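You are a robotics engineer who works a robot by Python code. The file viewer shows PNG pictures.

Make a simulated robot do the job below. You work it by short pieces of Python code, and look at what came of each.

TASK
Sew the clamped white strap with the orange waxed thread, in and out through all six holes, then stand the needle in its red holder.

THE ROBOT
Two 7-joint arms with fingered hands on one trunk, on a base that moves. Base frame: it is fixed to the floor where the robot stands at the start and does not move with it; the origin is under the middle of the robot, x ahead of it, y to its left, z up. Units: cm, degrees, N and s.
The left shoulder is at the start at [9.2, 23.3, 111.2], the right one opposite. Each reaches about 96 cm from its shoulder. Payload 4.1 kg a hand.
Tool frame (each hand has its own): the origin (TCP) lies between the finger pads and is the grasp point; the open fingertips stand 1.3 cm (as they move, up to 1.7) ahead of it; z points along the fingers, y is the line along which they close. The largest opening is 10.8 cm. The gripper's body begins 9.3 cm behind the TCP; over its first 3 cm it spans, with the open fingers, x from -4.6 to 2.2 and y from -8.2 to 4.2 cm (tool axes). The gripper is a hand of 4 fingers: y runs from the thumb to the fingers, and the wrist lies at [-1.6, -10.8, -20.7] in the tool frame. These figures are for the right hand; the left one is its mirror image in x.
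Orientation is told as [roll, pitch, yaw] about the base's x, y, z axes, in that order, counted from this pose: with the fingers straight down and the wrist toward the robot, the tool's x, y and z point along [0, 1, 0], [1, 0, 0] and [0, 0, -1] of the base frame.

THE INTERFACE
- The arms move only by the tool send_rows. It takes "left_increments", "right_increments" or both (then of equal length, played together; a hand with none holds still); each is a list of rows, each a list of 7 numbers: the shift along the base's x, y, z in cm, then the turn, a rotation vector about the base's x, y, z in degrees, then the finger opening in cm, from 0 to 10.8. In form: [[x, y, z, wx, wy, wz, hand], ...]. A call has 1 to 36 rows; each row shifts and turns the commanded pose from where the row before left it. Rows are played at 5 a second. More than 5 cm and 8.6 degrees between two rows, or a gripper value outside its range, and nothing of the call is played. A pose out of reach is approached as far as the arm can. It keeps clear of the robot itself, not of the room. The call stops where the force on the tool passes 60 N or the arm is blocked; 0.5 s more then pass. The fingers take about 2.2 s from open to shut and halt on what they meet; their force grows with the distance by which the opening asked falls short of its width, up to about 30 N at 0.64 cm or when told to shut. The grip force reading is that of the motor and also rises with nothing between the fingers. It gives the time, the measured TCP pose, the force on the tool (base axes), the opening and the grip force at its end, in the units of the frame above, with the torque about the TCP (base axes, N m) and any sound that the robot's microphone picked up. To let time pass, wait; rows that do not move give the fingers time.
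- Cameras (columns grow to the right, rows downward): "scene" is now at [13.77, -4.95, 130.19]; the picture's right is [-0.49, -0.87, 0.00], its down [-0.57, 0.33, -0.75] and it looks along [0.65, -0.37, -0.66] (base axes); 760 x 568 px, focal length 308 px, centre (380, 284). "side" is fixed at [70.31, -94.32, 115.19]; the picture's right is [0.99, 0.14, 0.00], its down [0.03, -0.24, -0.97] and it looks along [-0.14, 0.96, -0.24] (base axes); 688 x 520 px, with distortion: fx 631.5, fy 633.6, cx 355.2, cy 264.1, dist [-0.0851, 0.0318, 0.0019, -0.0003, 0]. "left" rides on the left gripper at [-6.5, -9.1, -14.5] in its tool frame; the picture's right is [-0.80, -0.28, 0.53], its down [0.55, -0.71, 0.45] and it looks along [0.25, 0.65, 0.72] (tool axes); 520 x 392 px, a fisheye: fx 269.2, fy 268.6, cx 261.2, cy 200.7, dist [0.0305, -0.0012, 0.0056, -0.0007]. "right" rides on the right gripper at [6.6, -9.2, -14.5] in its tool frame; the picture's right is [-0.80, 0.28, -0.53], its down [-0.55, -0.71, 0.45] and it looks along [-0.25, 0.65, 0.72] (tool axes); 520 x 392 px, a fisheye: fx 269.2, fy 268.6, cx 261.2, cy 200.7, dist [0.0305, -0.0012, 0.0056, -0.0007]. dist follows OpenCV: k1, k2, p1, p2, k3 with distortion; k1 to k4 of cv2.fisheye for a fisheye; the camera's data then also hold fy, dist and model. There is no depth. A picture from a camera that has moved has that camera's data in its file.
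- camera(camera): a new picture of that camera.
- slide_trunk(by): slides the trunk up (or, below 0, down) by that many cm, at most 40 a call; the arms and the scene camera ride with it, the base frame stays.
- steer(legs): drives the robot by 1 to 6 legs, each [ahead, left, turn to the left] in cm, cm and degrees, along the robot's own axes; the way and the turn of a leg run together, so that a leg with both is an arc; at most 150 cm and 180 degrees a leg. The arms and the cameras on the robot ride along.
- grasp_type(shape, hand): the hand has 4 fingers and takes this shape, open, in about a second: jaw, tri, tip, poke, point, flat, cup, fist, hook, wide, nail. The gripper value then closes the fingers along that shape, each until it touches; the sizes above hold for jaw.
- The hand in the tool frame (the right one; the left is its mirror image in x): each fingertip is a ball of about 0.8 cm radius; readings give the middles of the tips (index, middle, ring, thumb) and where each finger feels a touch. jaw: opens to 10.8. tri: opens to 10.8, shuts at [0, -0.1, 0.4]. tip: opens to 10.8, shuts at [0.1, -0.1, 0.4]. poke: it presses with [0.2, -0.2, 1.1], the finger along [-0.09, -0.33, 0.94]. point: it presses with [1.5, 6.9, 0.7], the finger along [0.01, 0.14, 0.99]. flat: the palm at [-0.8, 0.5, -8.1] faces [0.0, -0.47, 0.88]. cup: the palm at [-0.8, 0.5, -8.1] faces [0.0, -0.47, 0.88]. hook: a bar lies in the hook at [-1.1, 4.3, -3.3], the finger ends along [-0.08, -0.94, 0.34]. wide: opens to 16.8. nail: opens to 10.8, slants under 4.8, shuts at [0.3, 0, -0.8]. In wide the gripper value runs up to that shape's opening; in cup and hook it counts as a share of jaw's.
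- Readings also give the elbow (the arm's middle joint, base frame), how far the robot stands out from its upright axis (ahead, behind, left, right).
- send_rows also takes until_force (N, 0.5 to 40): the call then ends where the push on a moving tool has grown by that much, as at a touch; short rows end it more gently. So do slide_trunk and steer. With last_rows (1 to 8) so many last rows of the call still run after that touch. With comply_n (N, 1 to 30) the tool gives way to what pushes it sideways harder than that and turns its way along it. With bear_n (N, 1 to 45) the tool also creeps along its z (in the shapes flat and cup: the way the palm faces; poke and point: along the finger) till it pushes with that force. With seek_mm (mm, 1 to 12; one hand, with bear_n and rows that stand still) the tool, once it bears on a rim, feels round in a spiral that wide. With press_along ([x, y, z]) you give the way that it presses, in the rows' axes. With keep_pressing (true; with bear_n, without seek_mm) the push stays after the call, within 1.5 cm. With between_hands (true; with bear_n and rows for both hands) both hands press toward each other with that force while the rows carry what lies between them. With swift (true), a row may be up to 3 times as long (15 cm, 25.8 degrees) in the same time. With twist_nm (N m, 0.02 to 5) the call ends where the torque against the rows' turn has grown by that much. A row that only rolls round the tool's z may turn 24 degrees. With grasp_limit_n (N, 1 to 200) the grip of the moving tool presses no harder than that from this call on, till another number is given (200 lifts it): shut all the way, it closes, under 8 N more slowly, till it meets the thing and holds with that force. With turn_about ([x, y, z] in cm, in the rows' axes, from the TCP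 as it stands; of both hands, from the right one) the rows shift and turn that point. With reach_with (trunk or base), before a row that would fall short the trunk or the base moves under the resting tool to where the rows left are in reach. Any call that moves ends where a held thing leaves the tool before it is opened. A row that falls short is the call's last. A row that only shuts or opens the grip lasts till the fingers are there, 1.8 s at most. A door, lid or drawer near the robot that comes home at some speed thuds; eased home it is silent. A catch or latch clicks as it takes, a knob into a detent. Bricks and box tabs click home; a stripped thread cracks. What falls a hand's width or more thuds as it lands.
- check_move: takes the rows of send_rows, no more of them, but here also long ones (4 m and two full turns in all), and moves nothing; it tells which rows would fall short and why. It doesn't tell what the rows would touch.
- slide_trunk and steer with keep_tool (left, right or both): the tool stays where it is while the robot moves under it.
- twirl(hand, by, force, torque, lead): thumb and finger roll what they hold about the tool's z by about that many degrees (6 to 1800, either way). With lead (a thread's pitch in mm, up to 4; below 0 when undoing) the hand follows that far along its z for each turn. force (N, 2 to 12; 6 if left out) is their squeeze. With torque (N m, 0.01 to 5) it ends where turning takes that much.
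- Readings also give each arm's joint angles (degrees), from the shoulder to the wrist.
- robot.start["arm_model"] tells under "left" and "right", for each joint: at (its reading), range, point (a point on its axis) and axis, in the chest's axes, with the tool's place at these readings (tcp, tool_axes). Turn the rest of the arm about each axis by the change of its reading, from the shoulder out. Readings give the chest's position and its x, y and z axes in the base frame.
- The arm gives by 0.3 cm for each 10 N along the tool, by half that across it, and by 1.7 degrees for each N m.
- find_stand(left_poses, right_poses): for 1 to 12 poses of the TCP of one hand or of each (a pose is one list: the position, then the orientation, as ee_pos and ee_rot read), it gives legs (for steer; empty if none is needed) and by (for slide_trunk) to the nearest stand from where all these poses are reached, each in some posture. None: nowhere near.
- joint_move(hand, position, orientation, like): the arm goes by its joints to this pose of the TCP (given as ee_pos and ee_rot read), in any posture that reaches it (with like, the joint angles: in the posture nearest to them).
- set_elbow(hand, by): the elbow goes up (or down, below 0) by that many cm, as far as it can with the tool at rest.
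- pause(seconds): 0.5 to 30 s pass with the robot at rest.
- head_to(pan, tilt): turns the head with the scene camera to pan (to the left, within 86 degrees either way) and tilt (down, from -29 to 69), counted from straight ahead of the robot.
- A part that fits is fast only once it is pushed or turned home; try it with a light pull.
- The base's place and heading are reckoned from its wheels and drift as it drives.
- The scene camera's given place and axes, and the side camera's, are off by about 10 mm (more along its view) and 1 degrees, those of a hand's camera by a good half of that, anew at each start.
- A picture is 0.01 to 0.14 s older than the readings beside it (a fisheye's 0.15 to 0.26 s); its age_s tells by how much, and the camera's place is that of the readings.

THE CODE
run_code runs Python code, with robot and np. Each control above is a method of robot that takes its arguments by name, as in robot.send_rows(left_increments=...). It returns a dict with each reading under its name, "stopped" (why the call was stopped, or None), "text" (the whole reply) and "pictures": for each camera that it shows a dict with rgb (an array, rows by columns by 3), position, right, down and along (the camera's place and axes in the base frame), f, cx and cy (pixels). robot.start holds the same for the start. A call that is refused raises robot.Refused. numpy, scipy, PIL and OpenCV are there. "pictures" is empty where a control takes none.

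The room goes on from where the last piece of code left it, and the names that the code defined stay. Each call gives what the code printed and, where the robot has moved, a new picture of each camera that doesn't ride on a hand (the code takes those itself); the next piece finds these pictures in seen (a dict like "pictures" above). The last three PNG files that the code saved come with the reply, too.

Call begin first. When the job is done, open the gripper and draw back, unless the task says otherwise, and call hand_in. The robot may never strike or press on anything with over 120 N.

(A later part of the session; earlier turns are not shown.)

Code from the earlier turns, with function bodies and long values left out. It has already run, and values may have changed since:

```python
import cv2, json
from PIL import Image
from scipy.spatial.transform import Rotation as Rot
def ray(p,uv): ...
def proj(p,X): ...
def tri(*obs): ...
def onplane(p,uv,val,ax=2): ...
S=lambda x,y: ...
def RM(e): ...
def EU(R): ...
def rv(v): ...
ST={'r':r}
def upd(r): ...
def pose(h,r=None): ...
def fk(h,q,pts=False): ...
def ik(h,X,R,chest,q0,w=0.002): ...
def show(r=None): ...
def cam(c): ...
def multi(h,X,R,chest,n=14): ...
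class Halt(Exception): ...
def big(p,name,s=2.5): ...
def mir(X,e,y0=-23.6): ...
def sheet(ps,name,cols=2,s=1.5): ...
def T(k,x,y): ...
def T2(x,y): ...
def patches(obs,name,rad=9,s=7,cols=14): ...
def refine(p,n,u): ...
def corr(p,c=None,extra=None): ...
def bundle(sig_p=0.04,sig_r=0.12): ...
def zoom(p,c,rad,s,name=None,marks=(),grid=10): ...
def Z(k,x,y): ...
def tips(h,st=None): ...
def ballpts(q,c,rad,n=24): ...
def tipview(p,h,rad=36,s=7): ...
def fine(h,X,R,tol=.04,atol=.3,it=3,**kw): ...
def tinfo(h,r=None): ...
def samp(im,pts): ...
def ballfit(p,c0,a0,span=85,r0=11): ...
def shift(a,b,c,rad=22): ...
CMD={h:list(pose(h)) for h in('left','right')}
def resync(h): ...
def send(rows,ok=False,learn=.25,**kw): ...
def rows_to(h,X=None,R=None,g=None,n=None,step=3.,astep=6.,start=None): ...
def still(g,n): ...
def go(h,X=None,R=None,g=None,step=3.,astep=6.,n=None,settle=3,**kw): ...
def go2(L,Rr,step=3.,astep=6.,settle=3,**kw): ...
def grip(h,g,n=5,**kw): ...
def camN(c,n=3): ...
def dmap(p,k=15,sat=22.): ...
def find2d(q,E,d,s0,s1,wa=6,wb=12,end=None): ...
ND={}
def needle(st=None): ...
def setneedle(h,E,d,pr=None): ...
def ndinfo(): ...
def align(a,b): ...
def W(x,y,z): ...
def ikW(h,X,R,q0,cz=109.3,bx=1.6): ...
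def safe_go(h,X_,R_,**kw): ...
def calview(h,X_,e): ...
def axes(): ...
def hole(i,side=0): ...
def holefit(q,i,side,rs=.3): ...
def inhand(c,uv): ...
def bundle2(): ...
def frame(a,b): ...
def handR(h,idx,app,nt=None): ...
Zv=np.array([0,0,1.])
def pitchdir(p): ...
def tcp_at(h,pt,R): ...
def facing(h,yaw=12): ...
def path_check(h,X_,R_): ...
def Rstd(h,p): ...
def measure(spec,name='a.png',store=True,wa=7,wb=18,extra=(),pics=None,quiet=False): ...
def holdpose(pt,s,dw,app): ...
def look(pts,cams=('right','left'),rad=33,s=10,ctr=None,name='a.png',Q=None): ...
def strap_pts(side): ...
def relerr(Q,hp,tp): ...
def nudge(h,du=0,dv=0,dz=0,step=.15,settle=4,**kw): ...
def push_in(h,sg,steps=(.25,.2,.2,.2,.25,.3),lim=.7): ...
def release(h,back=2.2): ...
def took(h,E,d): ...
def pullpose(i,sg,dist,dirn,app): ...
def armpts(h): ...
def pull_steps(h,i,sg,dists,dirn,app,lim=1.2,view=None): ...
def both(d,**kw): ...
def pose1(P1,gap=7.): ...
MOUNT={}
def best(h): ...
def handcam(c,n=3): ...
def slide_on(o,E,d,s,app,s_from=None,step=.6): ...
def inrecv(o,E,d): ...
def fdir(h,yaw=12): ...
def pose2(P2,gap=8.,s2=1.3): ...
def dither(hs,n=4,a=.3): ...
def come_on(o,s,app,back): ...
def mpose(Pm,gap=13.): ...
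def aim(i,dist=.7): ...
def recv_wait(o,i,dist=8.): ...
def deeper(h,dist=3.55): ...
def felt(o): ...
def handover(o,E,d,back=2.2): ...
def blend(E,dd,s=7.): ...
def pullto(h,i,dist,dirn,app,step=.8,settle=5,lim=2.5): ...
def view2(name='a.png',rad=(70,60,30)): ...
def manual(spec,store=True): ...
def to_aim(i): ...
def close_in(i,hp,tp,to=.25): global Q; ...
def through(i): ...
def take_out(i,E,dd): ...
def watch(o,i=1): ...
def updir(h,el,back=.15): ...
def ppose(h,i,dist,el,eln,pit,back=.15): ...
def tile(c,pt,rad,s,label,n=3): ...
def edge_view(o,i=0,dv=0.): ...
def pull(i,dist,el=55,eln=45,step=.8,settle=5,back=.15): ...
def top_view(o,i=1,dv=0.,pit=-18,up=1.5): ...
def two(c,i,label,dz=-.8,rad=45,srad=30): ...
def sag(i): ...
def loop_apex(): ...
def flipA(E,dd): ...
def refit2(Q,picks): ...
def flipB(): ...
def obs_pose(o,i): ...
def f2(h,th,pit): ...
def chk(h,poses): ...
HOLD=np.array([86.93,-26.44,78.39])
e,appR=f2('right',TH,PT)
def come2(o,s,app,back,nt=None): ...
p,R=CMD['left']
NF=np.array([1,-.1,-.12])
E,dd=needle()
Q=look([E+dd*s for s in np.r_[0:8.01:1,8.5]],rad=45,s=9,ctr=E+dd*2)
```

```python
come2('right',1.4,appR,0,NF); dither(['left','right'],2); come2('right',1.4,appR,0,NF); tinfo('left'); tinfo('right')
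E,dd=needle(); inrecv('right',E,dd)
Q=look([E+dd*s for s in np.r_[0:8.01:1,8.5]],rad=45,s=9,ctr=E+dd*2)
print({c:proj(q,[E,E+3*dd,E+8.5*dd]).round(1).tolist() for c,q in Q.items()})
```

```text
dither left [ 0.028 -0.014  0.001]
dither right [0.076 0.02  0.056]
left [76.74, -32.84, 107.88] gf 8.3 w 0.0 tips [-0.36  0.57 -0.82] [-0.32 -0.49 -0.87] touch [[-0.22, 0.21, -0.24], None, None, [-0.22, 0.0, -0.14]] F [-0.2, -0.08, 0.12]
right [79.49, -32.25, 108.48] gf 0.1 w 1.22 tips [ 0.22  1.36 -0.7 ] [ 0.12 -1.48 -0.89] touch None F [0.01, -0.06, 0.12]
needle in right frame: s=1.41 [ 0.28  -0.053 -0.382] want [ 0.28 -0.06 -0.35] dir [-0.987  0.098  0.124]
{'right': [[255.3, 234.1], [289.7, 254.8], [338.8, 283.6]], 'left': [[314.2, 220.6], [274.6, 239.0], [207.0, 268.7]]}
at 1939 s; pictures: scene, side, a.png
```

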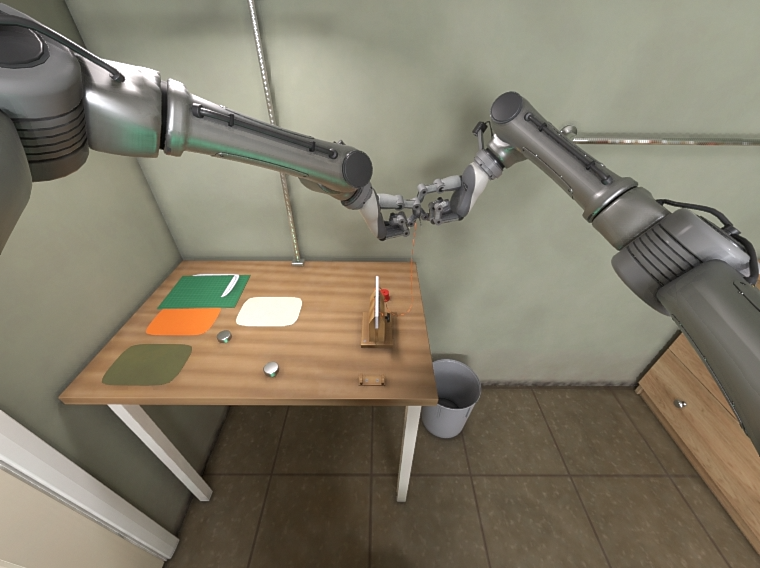

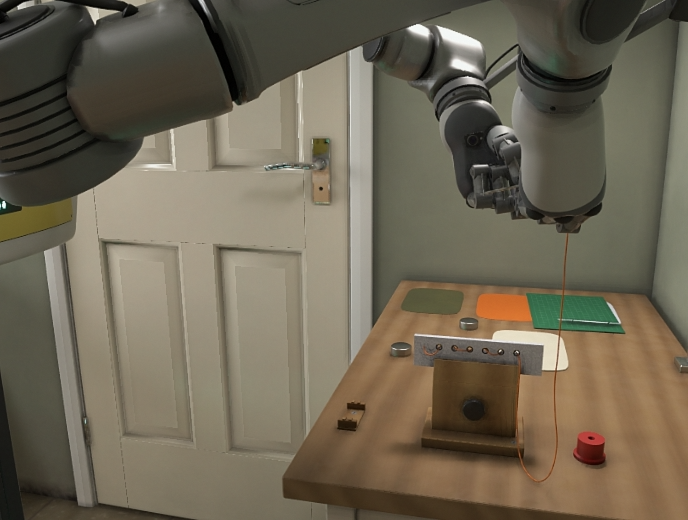

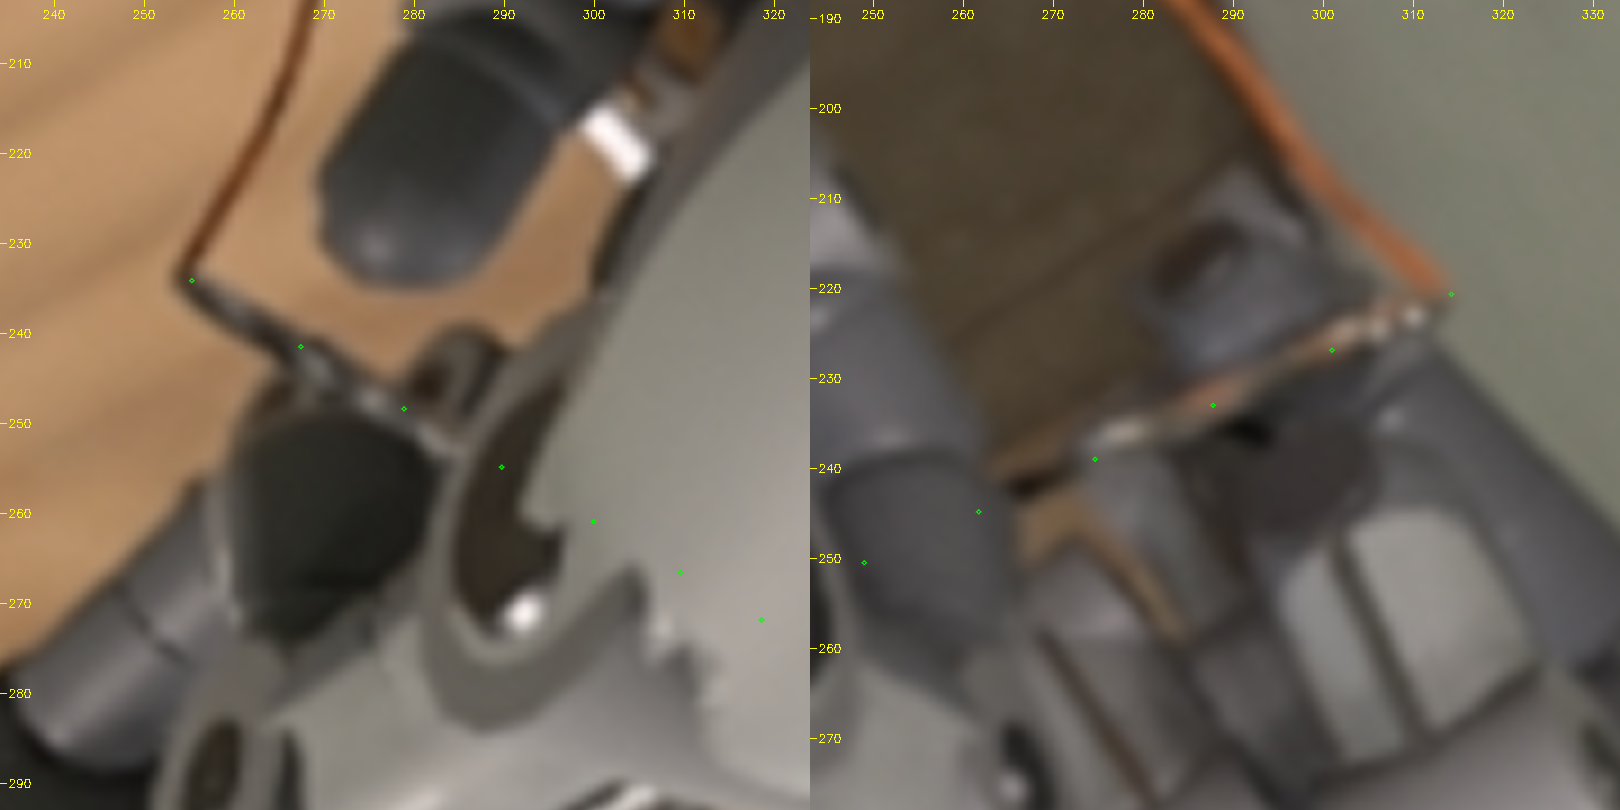

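```python
p,R=CMD['right']; go('right',p+.04*R[:,2],None,settle=3)
E,dd=needle()
handover('right',E,dd,back=5)
E,dd=needle()
Q=look([E+dd*s for s in np.r_[0:8.01:1,8.5]],rad=65,s=6,ctr=E+dd*4.2)
```

```text
right [79.6, -32.34, 108.57] gf 7.9 w 0.02 tips [ 0.37  0.6  -0.77] [ 0.26 -0.66 -0.98] touch [[0.12, 0.24, -0.14], None, None, [-0.14, 0.01, -0.1]] F [-0.15, -0.15, 0.47]
needle in right s=1.40 pinch [ 0.297 -0.052 -0.217] dir [-0.987  0.098  0.124] slopes y -5.7 z -7.1
right [79.6, -32.33, 108.56] gf 5.1 w 0.02 tips [ 0.39  0.6  -0.72] [ 0.27 -0.54 -0.94] touch [[0.02, 0.14, -0.2], None, None, [0.35, -0.02, -0.18]] F [0.2, 0.0, -0.4]
at 1947 s; pictures: scene, side, a.png
```

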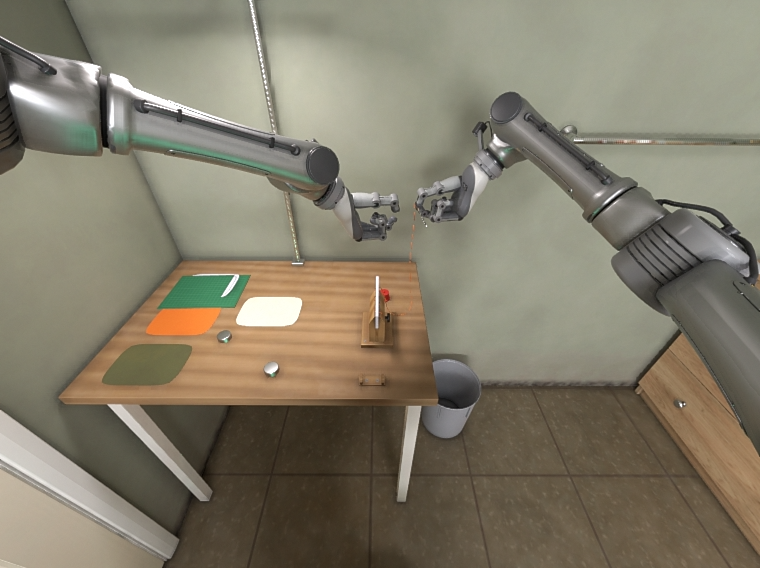

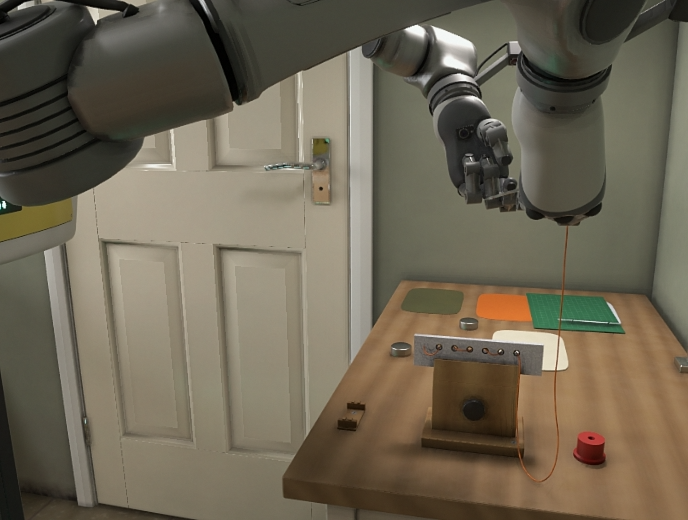

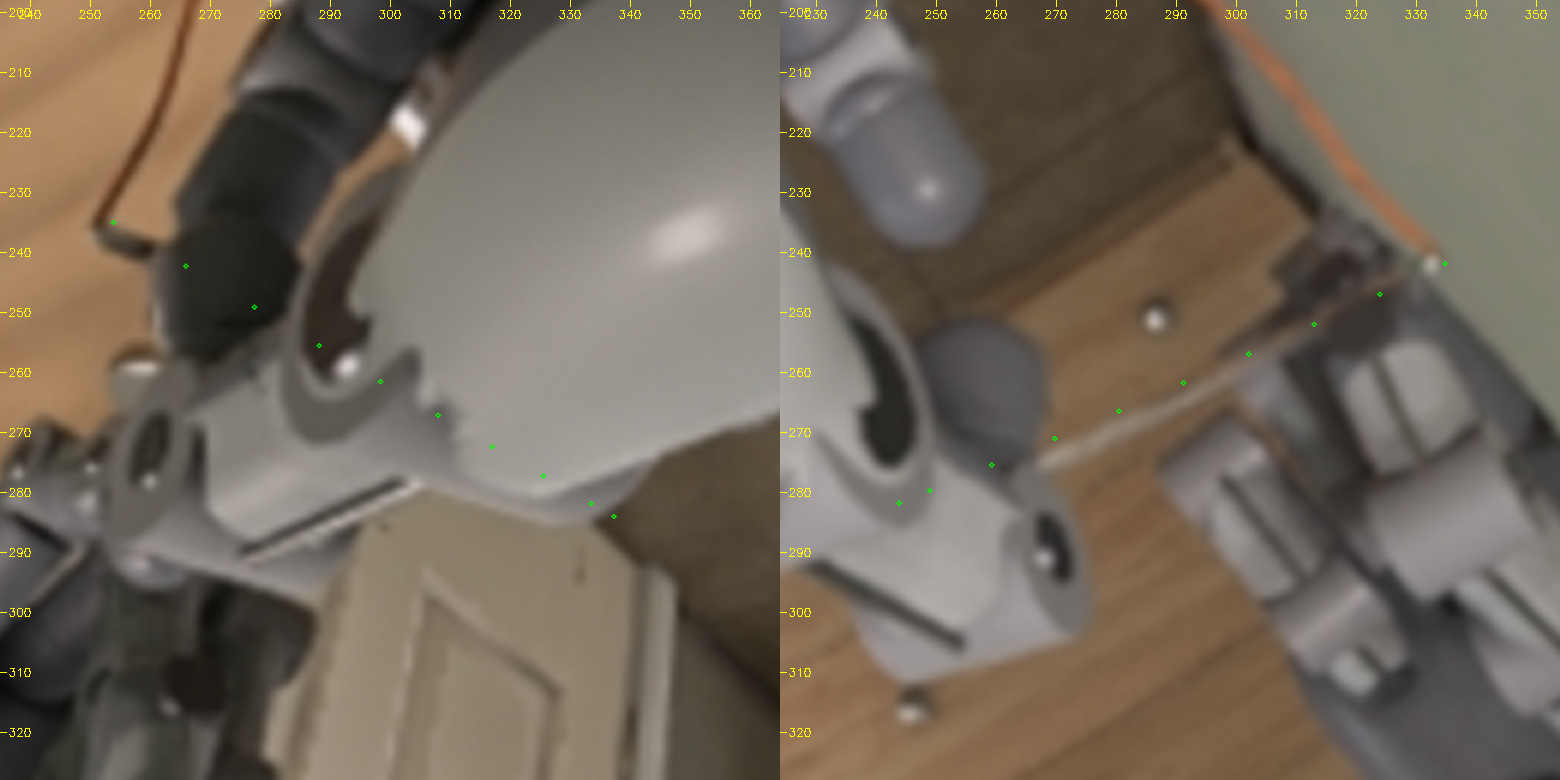

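```python
go('left',CMD['left'][0]+[-7,4,0],None,step=1,settle=4); dither(['left','right'],2); tinfo('right')
Q=view2(rad=(60,60,25))
E,dd=needle(); print({c:proj(q,[E,E+3*dd,E+8.5*dd]).round(1).tolist() for c,q in Q.items()})
```

```text
dither left [-0.049 -0.054 -0.014]
dither right [-0.046 -0.118  0.009]
right [79.45, -32.31, 108.51] gf 4.8 w 0.02 tips [ 0.39  0.6  -0.72] [ 0.27 -0.54 -0.94] touch [[0.05, 0.22, -0.15], None, None, [0.32, 0.0, -0.01]] F [-0.06, 0.06, -0.05]
{'right': [[253.8, 235.0], [288.1, 255.5], [337.3, 284.0]], 'left': [[398.1, 219.1], [372.1, 232.2], [321.6, 256.1]], 'scene': [[414.6, 197.8], [416.0, 206.4], [418.9, 223.3]]}
at 1952 s; pictures: scene, side, a.png
```

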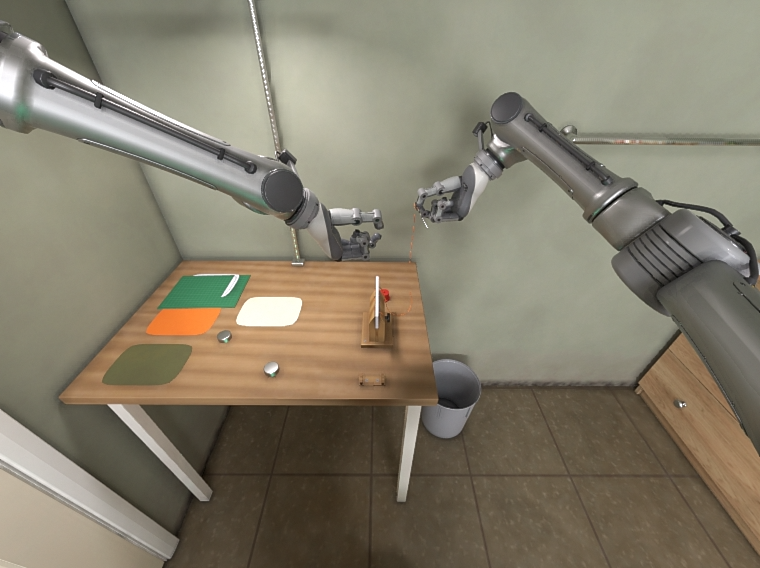

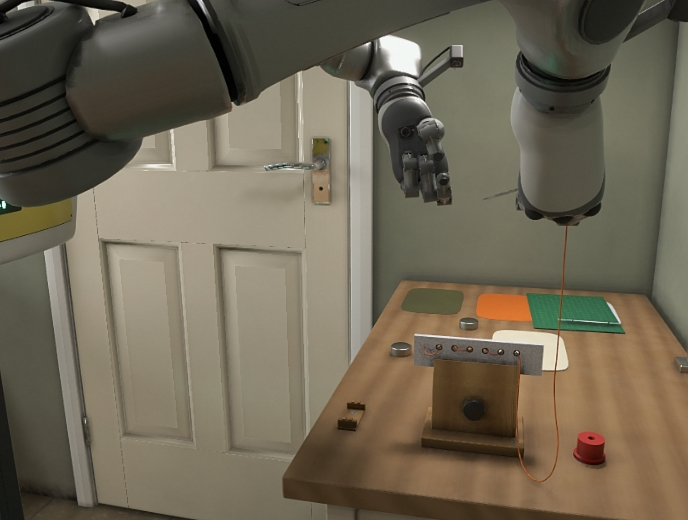

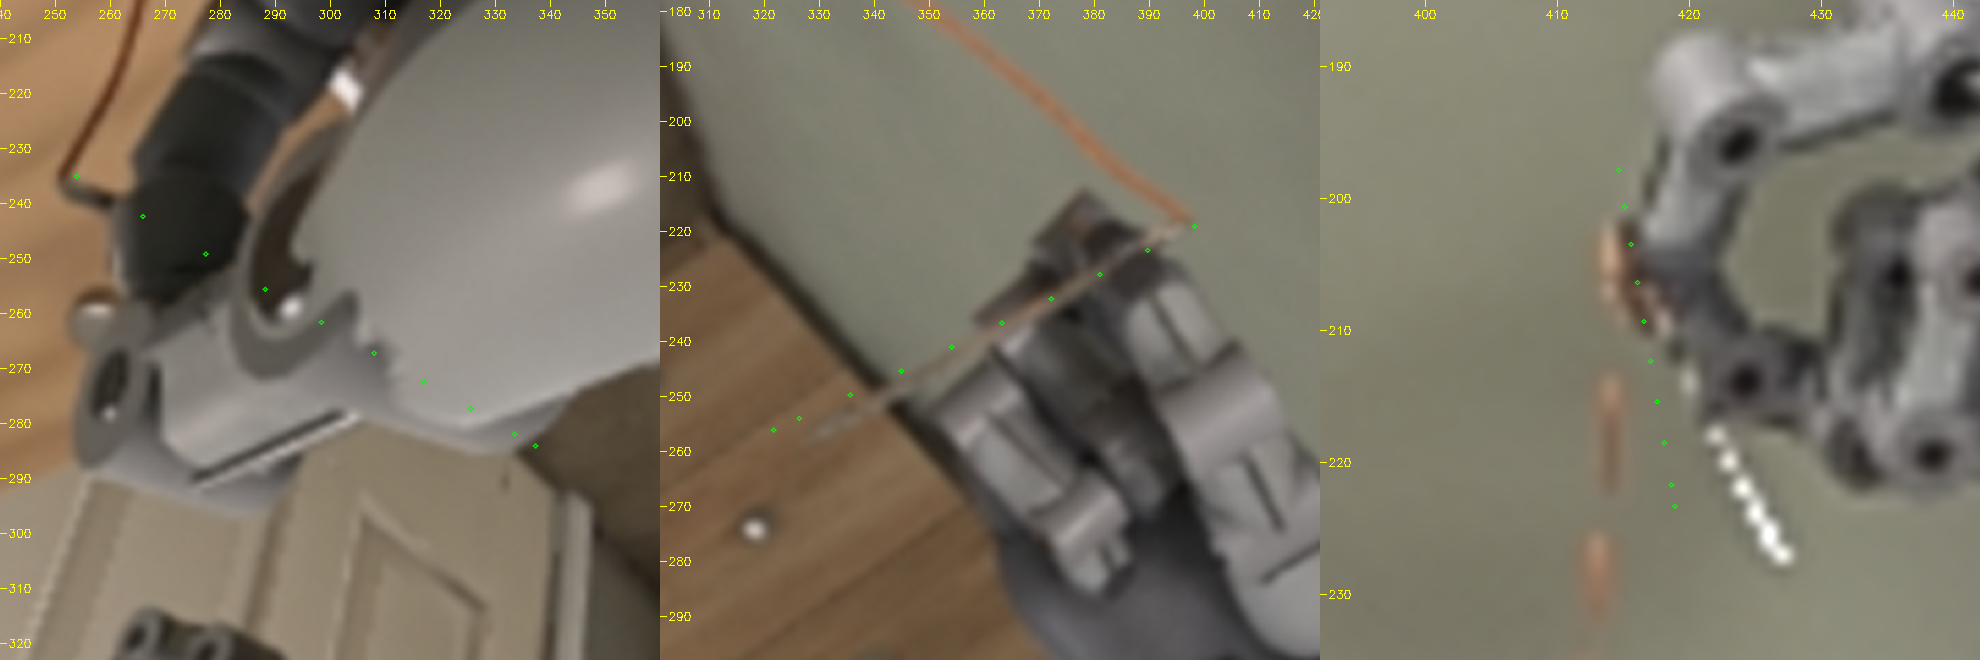

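```python
refit2(Q,{'right':((252,236.8),(260,240.2)),'left':((394,220.5),(329,257)),'scene':((420,214),(427,227))})
E,dd=needle(); print(E,dd)
sheet([zoom(Q[c],proj(Q[c],E+dd*4.2)[0],r_,330/r_,marks=proj(Q[c],[E+dd*s for s in np.r_[0:8.01:1,8.5]])) for c,r_ in zip(Q,(60,60,25))],'a.png',3,1)
q=handcam('side',3); print(proj(q,[E,E+8.5*dd]))
```

```text
res [ 1.322 -0.964  0.895 -0.122 -0.309  0.663 -0.405 -0.619 -1.044  1.04   0.058] off [-0.062 -0.743  0.291]
needle in right s=1.40 pinch [ 0.288  0.053 -0.176] dir [-0.98   0.185 -0.077] slopes y -10.7 z 4.5
[ 81.102 -32.295 108.88 ] [-0.946 -0.174 -0.275]
[[569.236 173.319]
 [483.214 198.15 ]]
at 1952 s; pictures: a.png
```

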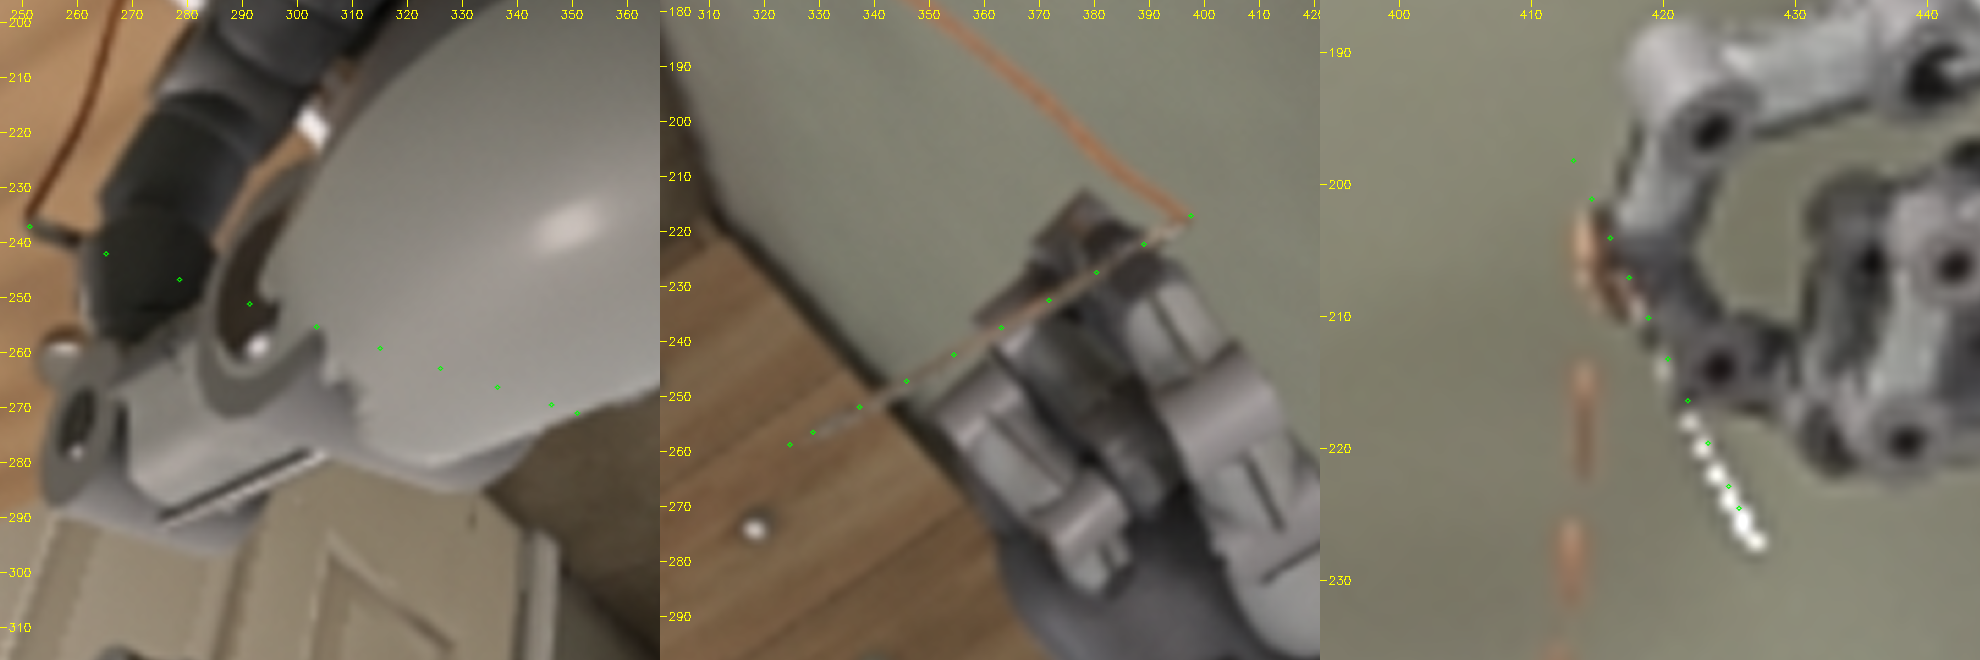

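```python
m=MOUNT['left'][0]; print(MOUNT['left'])
def vinfo(X,R,pt=HOLD):
    c=X+R@m; v=pt-c; D=np.linalg.norm(v); vc=R.T@v/D
    ax=np.array([[-.8,-.28,.53],[.55,-.71,.45],[.25,.65,.72]])@vc; th=np.arccos(ax[2]); px=np.array([261,200])+269*th*ax[:2]/np.linalg.norm(ax[:2])
    w=X+R@np.array([1.6,-10.8,-20.7])
    print('cam',c.round(1),'D %.1f'%D,'dir',(v/D).round(2),'px',px.round(0),'wrist',w.round(1),'sh-dist %.1f'%np.linalg.norm(w-[12,3.5,113]))
for yaw,pit,X in [(-35,-40,[77.8,-14.5,89.5]),(-60,-40,[90,-16,86]),(-70,-30,[93,-16,86]),(-45,-40,[88,-14,85]),(-20,-30,[86,-12,86]),(0,-20,[84,-14,88]),(-30,-15,[84,-15,86]),(-50,-20,[90,-15,84]),(-60,-50,[94,-16,86])]:
    R=rv([0,0,yaw])@Rstd('left',pit); print(yaw,pit,X,end=' '); vinfo(np.array(X,float),R)
X,R=holdpose(HOLD+[0,0,.3],8.5,-Zv,fdir('right',0)); print(X,Rot.from_matrix(R).as_rotvec(degrees=True),R.round(2)); print('wrist',X+R@[-1.6,-10.8,-20.7])
for pt in [(-5.1,0,-14),(-5.1,0,-9),(-5.1,4,-9),(-5.1,-4,-9),(-5.1,-7,-14)]: print(pt,(X+R@np.array(pt)).round(1))
```

```text
(array([ -6.549,  -9.067, -14.442]), array([[-0.797, -0.282,  0.534],
       [ 0.549, -0.706,  0.447],
       [ 0.251,  0.649,  0.718]]))
-35 -40 [77.8, -14.5, 89.5] cam [61.6 -8.8 95.7] D 35.4 dir [ 0.72 -0.5  -0.49] px [338. 261.] wrist [62.9  1.3 98.2] sh-dist 53.0
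-60 -40 [90, -16, 86] cam [77.7 -4.  92.2] D 27.9 dir [ 0.33 -0.8  -0.49] px [368. 250.] wrist [83.1  4.6 94.7] sh-dist 73.4
-70 -30 [93, -16, 86] cam [83.4 -3.3 94.9] D 28.7 dir [ 0.12 -0.81 -0.58] px [371. 225.] wrist [90.3  3.7 98.3] sh-dist 79.7
-45 -40 [88, -14, 85] cam [73.  -5.5 91.2] D 28.2 dir [ 0.49 -0.74 -0.45] px [378. 232.] wrist [76.   4.1 93.7] sh-dist 66.9
-20 -30 [86, -12, 86] cam [ 70.1 -11.2  94.9] D 28.1 dir [ 0.6  -0.54 -0.59] px [412. 215.] wrist [69.2 -1.4 98.3] sh-dist 59.2
0 -20 [84, -14, 88] cam [ 70.5 -18.8  99.3] D 27.7 dir [ 0.59 -0.27 -0.76] px [415. 233.] wrist [ 67.  -10.  103.6] sh-dist 57.4
-30 -15 [84, -15, 86] cam [ 70.8 -13.   98.4] D 29.0 dir [ 0.56 -0.46 -0.69] px [350. 201.] wrist [ 72.4  -3.9 103. ] sh-dist 61.7
-50 -20 [90, -15, 84] cam [77.6 -7.8 95.3] D 26.9 dir [ 0.35 -0.69 -0.63] px [366. 197.] wrist [82.1  0.6 99.6] sh-dist 71.5
-60 -50 [94, -16, 86] cam [81.4 -3.2 89.3] D 26.3 dir [ 0.21 -0.88 -0.42] px [414. 256.] wrist [86.6  5.7 90.9] sh-dist 77.9
[ 86.841 -26.235  85.527] [-73.501 -55.898 -66.762] [[ 0.18  0.98  0.08]
 [-0.09 -0.07  0.99]
 [ 0.98 -0.19  0.08]]
wrist [ 74.249 -45.928  84.374]
(-5.1, 0, -14) [ 84.8 -39.7  79.5]
(-5.1, 0, -9) [ 85.2 -34.7  79.8]
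(-5.1, 4, -9) [ 89.1 -35.   79.1]
(-5.1, -4, -9) [ 81.3 -34.4  80.6]
(-5.1, -7, -14) [ 77.9 -39.2  80.8]
at 1952 s; pictures: none, as the robot has not moved
```

```python
go('left',CMD['left'][0]+[2,12,-2],None,step=1.5,settle=0)
VA=(np.array([88,-13,86.5]),rv([0,0,-45])@Rstd('left',-40))
path_check('left',np.array([80,-11,100.]),VA[1]); go('left',np.array([80,-11,100.]),VA[1],step=1.5,astep=4,settle=0)
go('left',*VA,step=1.2,settle=3,until_force=5); print(ST['r']['left_elbow'],ST['r']['left_joint angles'])
X,R=holdpose(np.array([84,-31,97.]),8.5,-Zv,fdir('right',0)); path_check('right',X,R)
go('right',X,R,step=.6,astep=2.5,settle=6); tinfo('right'); print(ST['r']['right_elbow'],ST['r']['right_joint angles'])
q=handcam('left',3); E,dd=needle(); print(proj(q,[E,E+8.5*dd,HOLD]))
Image.fromarray(cv2.resize(q['rgb'],None,fx=2.5,fy=2.5,interpolation=cv2.INTER_CUBIC)).save('a.png')
```

```text
left every row is in reach
[49.1, 14.09, 115.75] [85.7, 40.5, -121.9, 68.7, 91.2, 32.5, 26.3]
right every row is in reach
right [83.88, -30.88, 103.83] gf 7.6 w 0.02 tips [ 0.38  0.63 -0.83] [ 0.27 -0.54 -0.94] touch [[0.19, 0.19, -0.16], None, None, [0.21, 0.04, -0.19]] F [0.03, 0.05, 0.16]
[38.0, -60.25, 98.11] [52.3, 33.0, -28.6, 78.0, 95.3, -29.5, 61.7]
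[[307.384 -12.233]
 [348.25   53.993]
 [380.749 235.665]]
at 1978 s; pictures: scene, side, a.png
```

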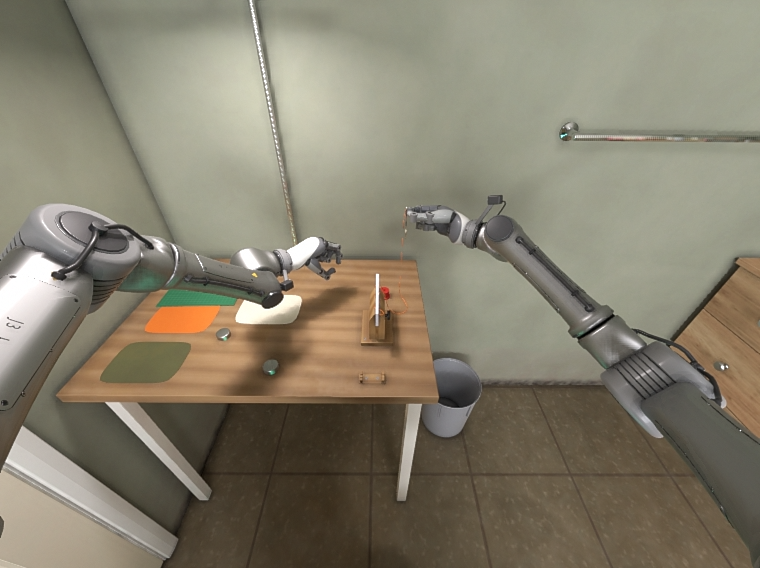

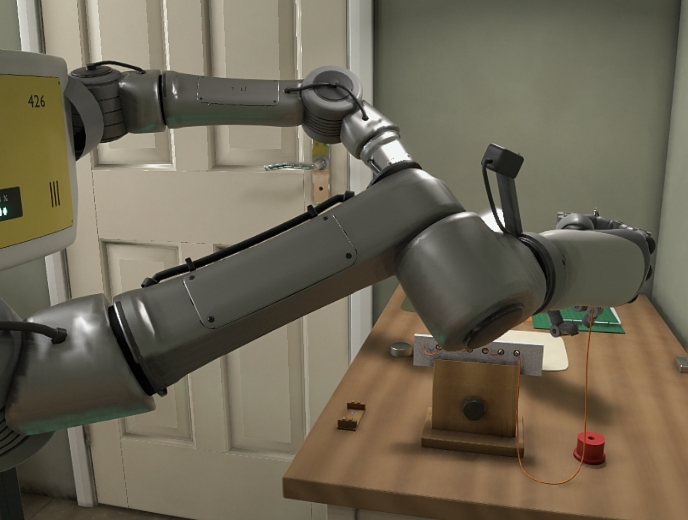

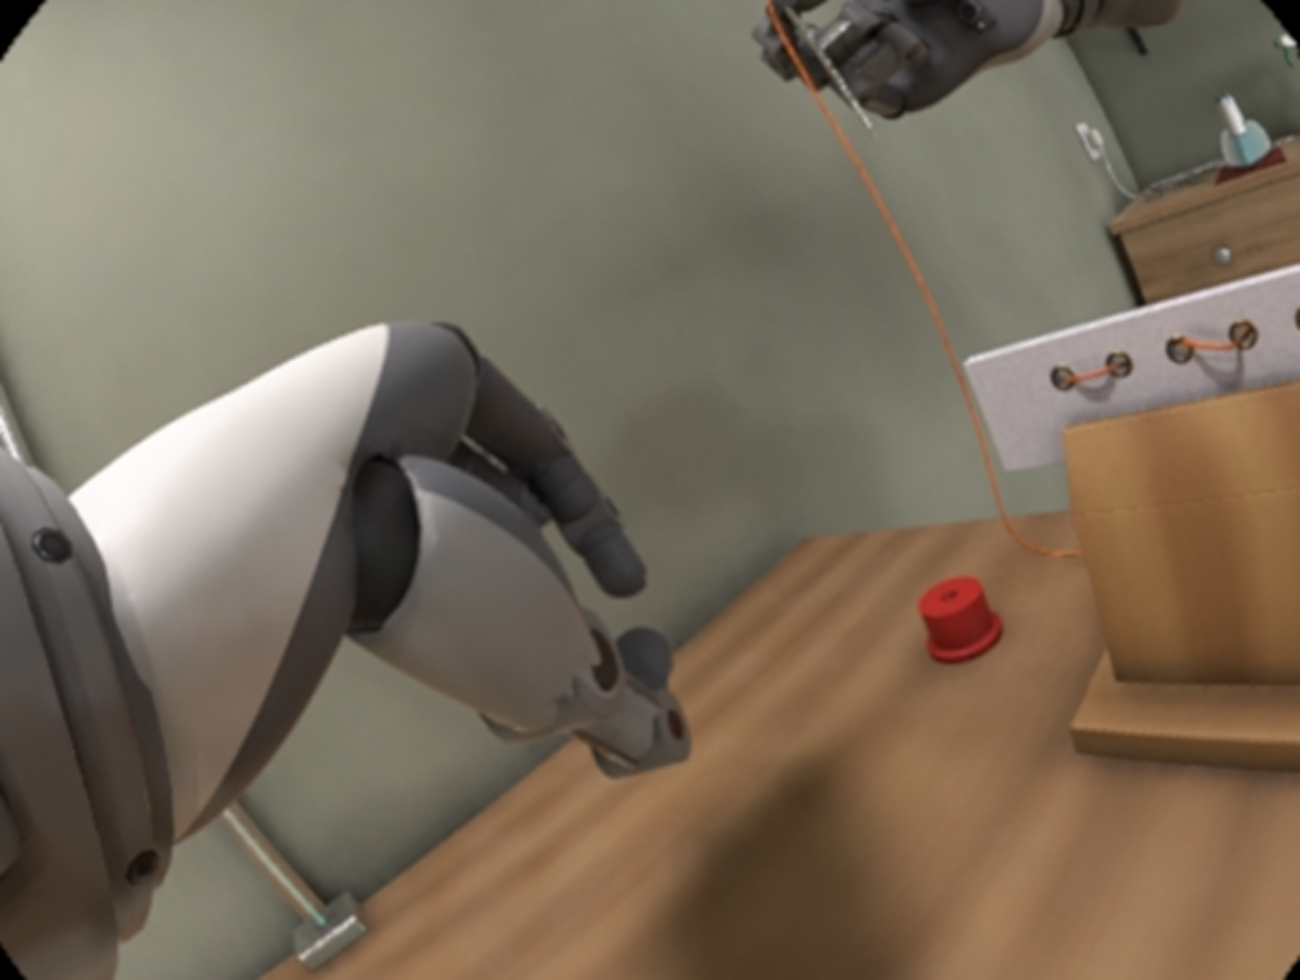

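```python
q=handcam('scene',1)
def onz(q,px,z):
    r_=ray(q,px); r_=r_[1] if isinstance(r_,tuple) else r_; r_=np.array(r_).reshape(-1)[-3:]; c=np.array(q['position']); return c+r_*(z-c[2])/r_[2]
print(onz(q,(437,397),76),onz(q,(417,261),76))
for tip in ([88,-29.5,89],[86.9,-26.6,82.5]):
    X,R=holdpose(np.array(tip,float),8.5,-Zv,fdir('right',0)); path_check('right',X,R)
    go('right',X,R,step=.6,astep=2.5,settle=6,until_force=4); tinfo('right'); print(ST['r']['right_elbow'],ST['r']['stopped'])
q=handcam('left',3); E,dd=needle(); pts=[E,E+4*dd,E+8.5*dd,HOLD]; print(proj(q,pts))
Image.fromarray(zoom(q,proj(q,E+6*dd)[0],85,7,marks=proj(q,pts))).save('a.png')
```

```text
[ 52.153 -34.938  76.   ] [103.351 -39.303  76.   ]
right every row is in reach
right [87.97, -29.3, 96.01] gf 8.1 w 0.02 tips [ 0.38  0.63 -0.83] [ 0.27 -0.54 -0.94] touch [[0.15, 0.2, -0.15], None, None, [0.33, -0.02, -0.18]] F [0.12, 0.16, 0.24]
[40.85, -52.88, 96.99] None
right every row is in reach
right [86.88, -26.41, 89.57] gf 7.5 w 0.02 tips [ 0.38  0.63 -0.83] [ 0.27 -0.54 -0.94] touch [[0.22, 0.23, -0.26], None, None, [0.3, 0.04, -0.18]] F [-0.03, -0.23, 0.3]
[40.14, -49.5, 94.28] None
[[333.956 126.148]
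 [351.316 162.694]
 [368.314 201.772]
 [380.678 235.666]]
at 1988 s; pictures: scene, side, a.png
```

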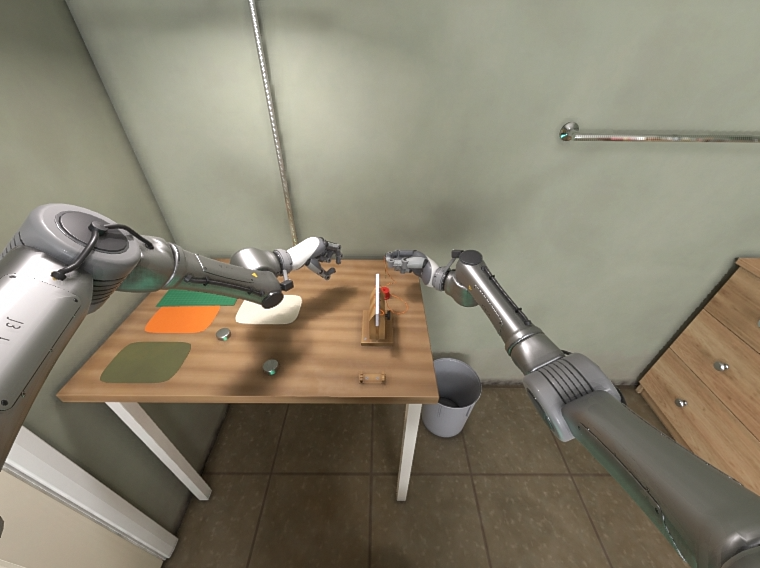

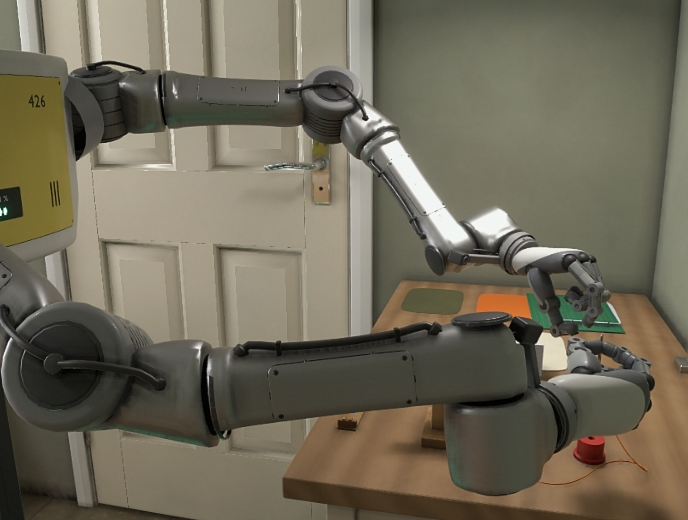

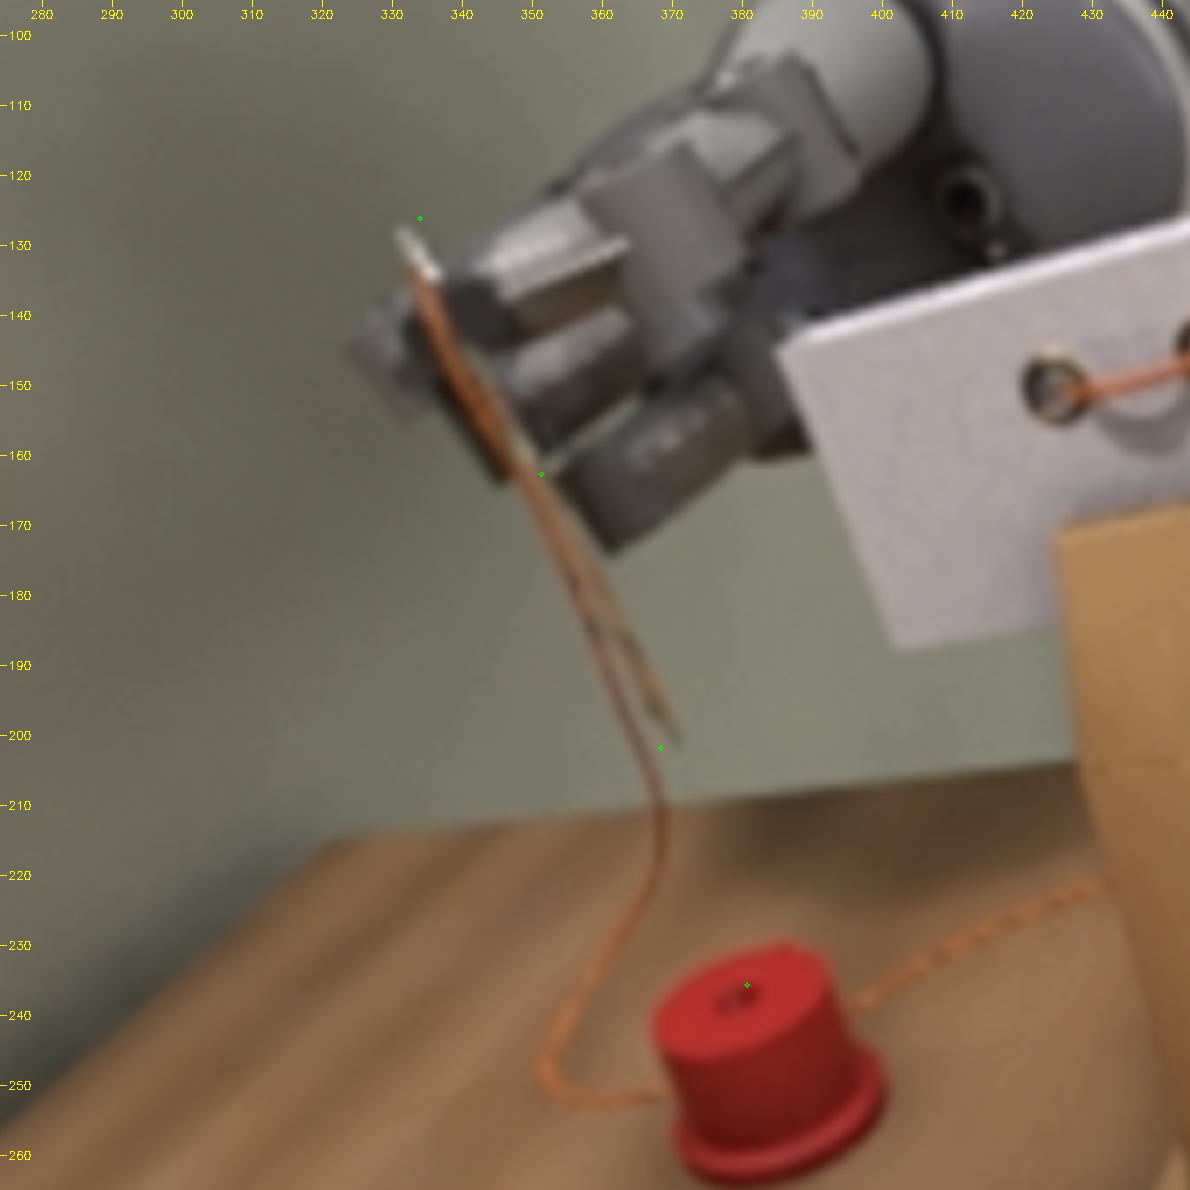

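```python
VB=(np.array([87,-12,85.5]),rv([0,0,-12])@Rstd('left',-45))
VC=(np.array([90.5,-17,86.]),rv([0,0,-62])@Rstd('left',-15))
for V in (VA,VB,VC): vinfo(*V); path_check('left',*V)
def views(Vs,rad=60,s=5.5,ctr=None,name='a.png',marks=True):
    out=[]; tl=[]
    for V in Vs:
        go('left',*V,step=1,astep=4,settle=5,until_force=4); q=handcam('left',4); out.append(q)
        E,dd=needle(); pts=[E,E+4*dd,E+8.5*dd,HOLD]; print(proj(q,pts).round(1).tolist(),ST['r']['stopped'])
        tl.append(zoom(q,proj(q,E+7*dd if ctr is None else ctr)[0],rad,s,marks=proj(q,pts) if marks else None))
    sheet(tl,name,len(tl),1); return out
QS=views([VB,VA,VC],rad=70,s=4.8)
```

```text
cam [73.  -4.5 92.7] D 29.6 dir [ 0.47 -0.74 -0.48] px [386. 238.] wrist [76.   5.1 95.2] sh-dist 66.5
left every row is in reach
cam [ 69.4 -12.9  90.3] D 25.1 dir [ 0.7  -0.54 -0.47] px [446. 238.] wrist [66.4 -3.1 92.3] sh-dist 58.6
left every row is in reach
cam [80.3 -8.3 98.4] D 27.8 dir [ 0.24 -0.65 -0.72] px [350. 213.] wrist [ 86.6  -1.4 103. ] sh-dist 75.4
left left hand would fall short: row 5, 6 (row 5: joint 3 at its end (1 is at the shoulder); short by 0.7 cm and 4.0 degrees; no clear posture reaches the last pose from here; it does with the base 10.0 cm
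[[387.6, 96.6], [408.7, 142.2], [428.1, 192.2], [440.3, 235.6]] None
[[334.6, 126.0], [352.0, 162.5], [369.1, 201.6], [381.5, 235.5]] None
OFF TARGET left [-0.49  1.    0.09] [-6.193 -3.754  4.694] ['left hand out of reach, approached as far as the arm can: row 7 (row 7: joint 3 at its end (1 is at the shoulder); short by 0.6 cm and 3.0 degrees)']
t 1997.2 stopped None
  left [90.01, -16.0, 86.09] [-7.2, -21.6, -56.2] F [-0.4, -0.4, -1.3] w 1.33 gf 0.1 nail q [81.7, 21.8, -145.7, 21.5, 52.6, 50.8, 86.0] elb [49.96, 4.67, 108.53]
  right [86.89, -26.45, 89.56] [94.7, 10.8, -4.0] F [-0.7, 0.1, 0.1] w 0.02 gf 7.1 nail q [52.9, 15.9, -16.8, 48.5, 107.9, -38.0, 23.8] elb [40.12, -50.22, 94.56]
Traceback (most recent call last):
  File "code185", line 11, in <module>
    QS=views([VB,VA,VC],rad=70,s=4.8)
  File "code185", line 7, in views
    go('left',*V,step=1,astep=4,settle=5,until_force=4); q=handcam('left',4); out.append(q)
    ~~^^^^^^^^^^^^^^^^^^^^^^^^^^^^^^^^^^^^^^^^^^^^^^^^^
  File "code40", line 32, in go
    rw=rows_to(h,X,R,g,n,step,astep); return send({h:rw+still(rw[-1][6],settle)},**kw)
                                             ~~~~^^^^^^^^^^^^^^^^^^^^^^^^^^^^^^^^^^^^^
Halt
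at 1997 s; pictures: scene, side
```

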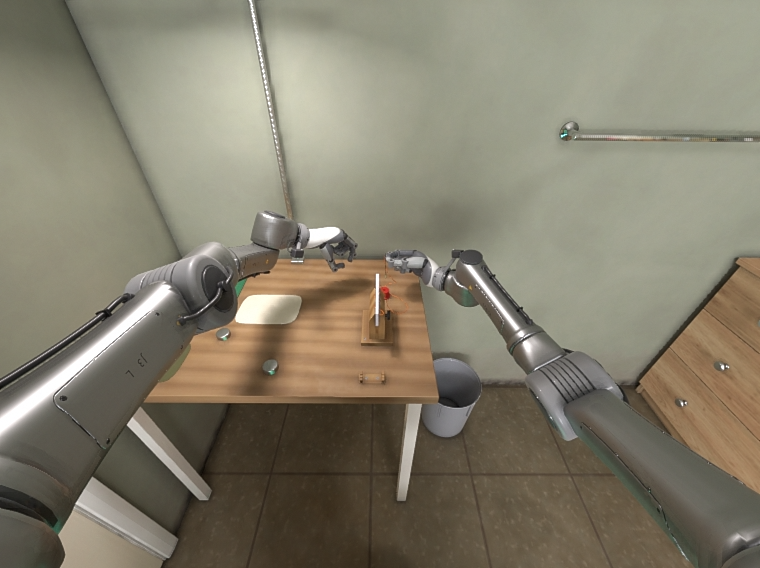

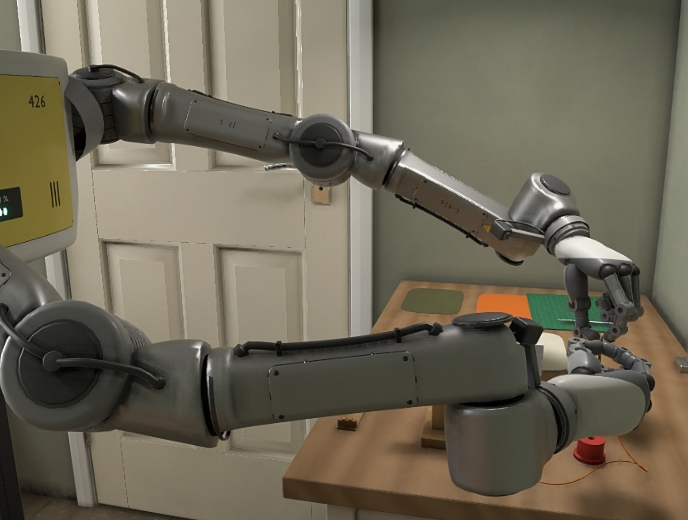

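```python
CMD['left']=list(pose('left'))
VC=(np.array([88,-16.5,86.]),rv([0,0,-52])@Rstd('left',-20)); vinfo(*VC); path_check('left',*VC)
QS=views([VC,VA,VB],rad=70,s=4.8); tinfo('right')
```

```text
cam [75.9 -8.9 97.3] D 28.1 dir [ 0.39 -0.63 -0.67] px [346. 222.] wrist [ 80.7  -0.6 101.6] sh-dist 69.7
left every row is in reach
[[290.1, 111.7], [310.3, 150.3], [329.0, 187.8], [342.0, 218.1]] None
[[334.1, 126.4], [351.2, 162.8], [368.0, 201.8], [380.2, 235.5]] None
[[387.7, 96.9], [408.5, 142.4], [427.6, 192.2], [439.5, 235.4]] None
right [86.87, -26.44, 89.57] gf 7.9 w 0.02 tips [ 0.38  0.63 -0.83] [ 0.27 -0.54 -0.94] touch [[0.21, 0.25, -0.2], None, None, [0.26, 0.0, -0.16]] F [-0.04, -0.01, -0.06]
at 2006 s; pictures: scene, side
```

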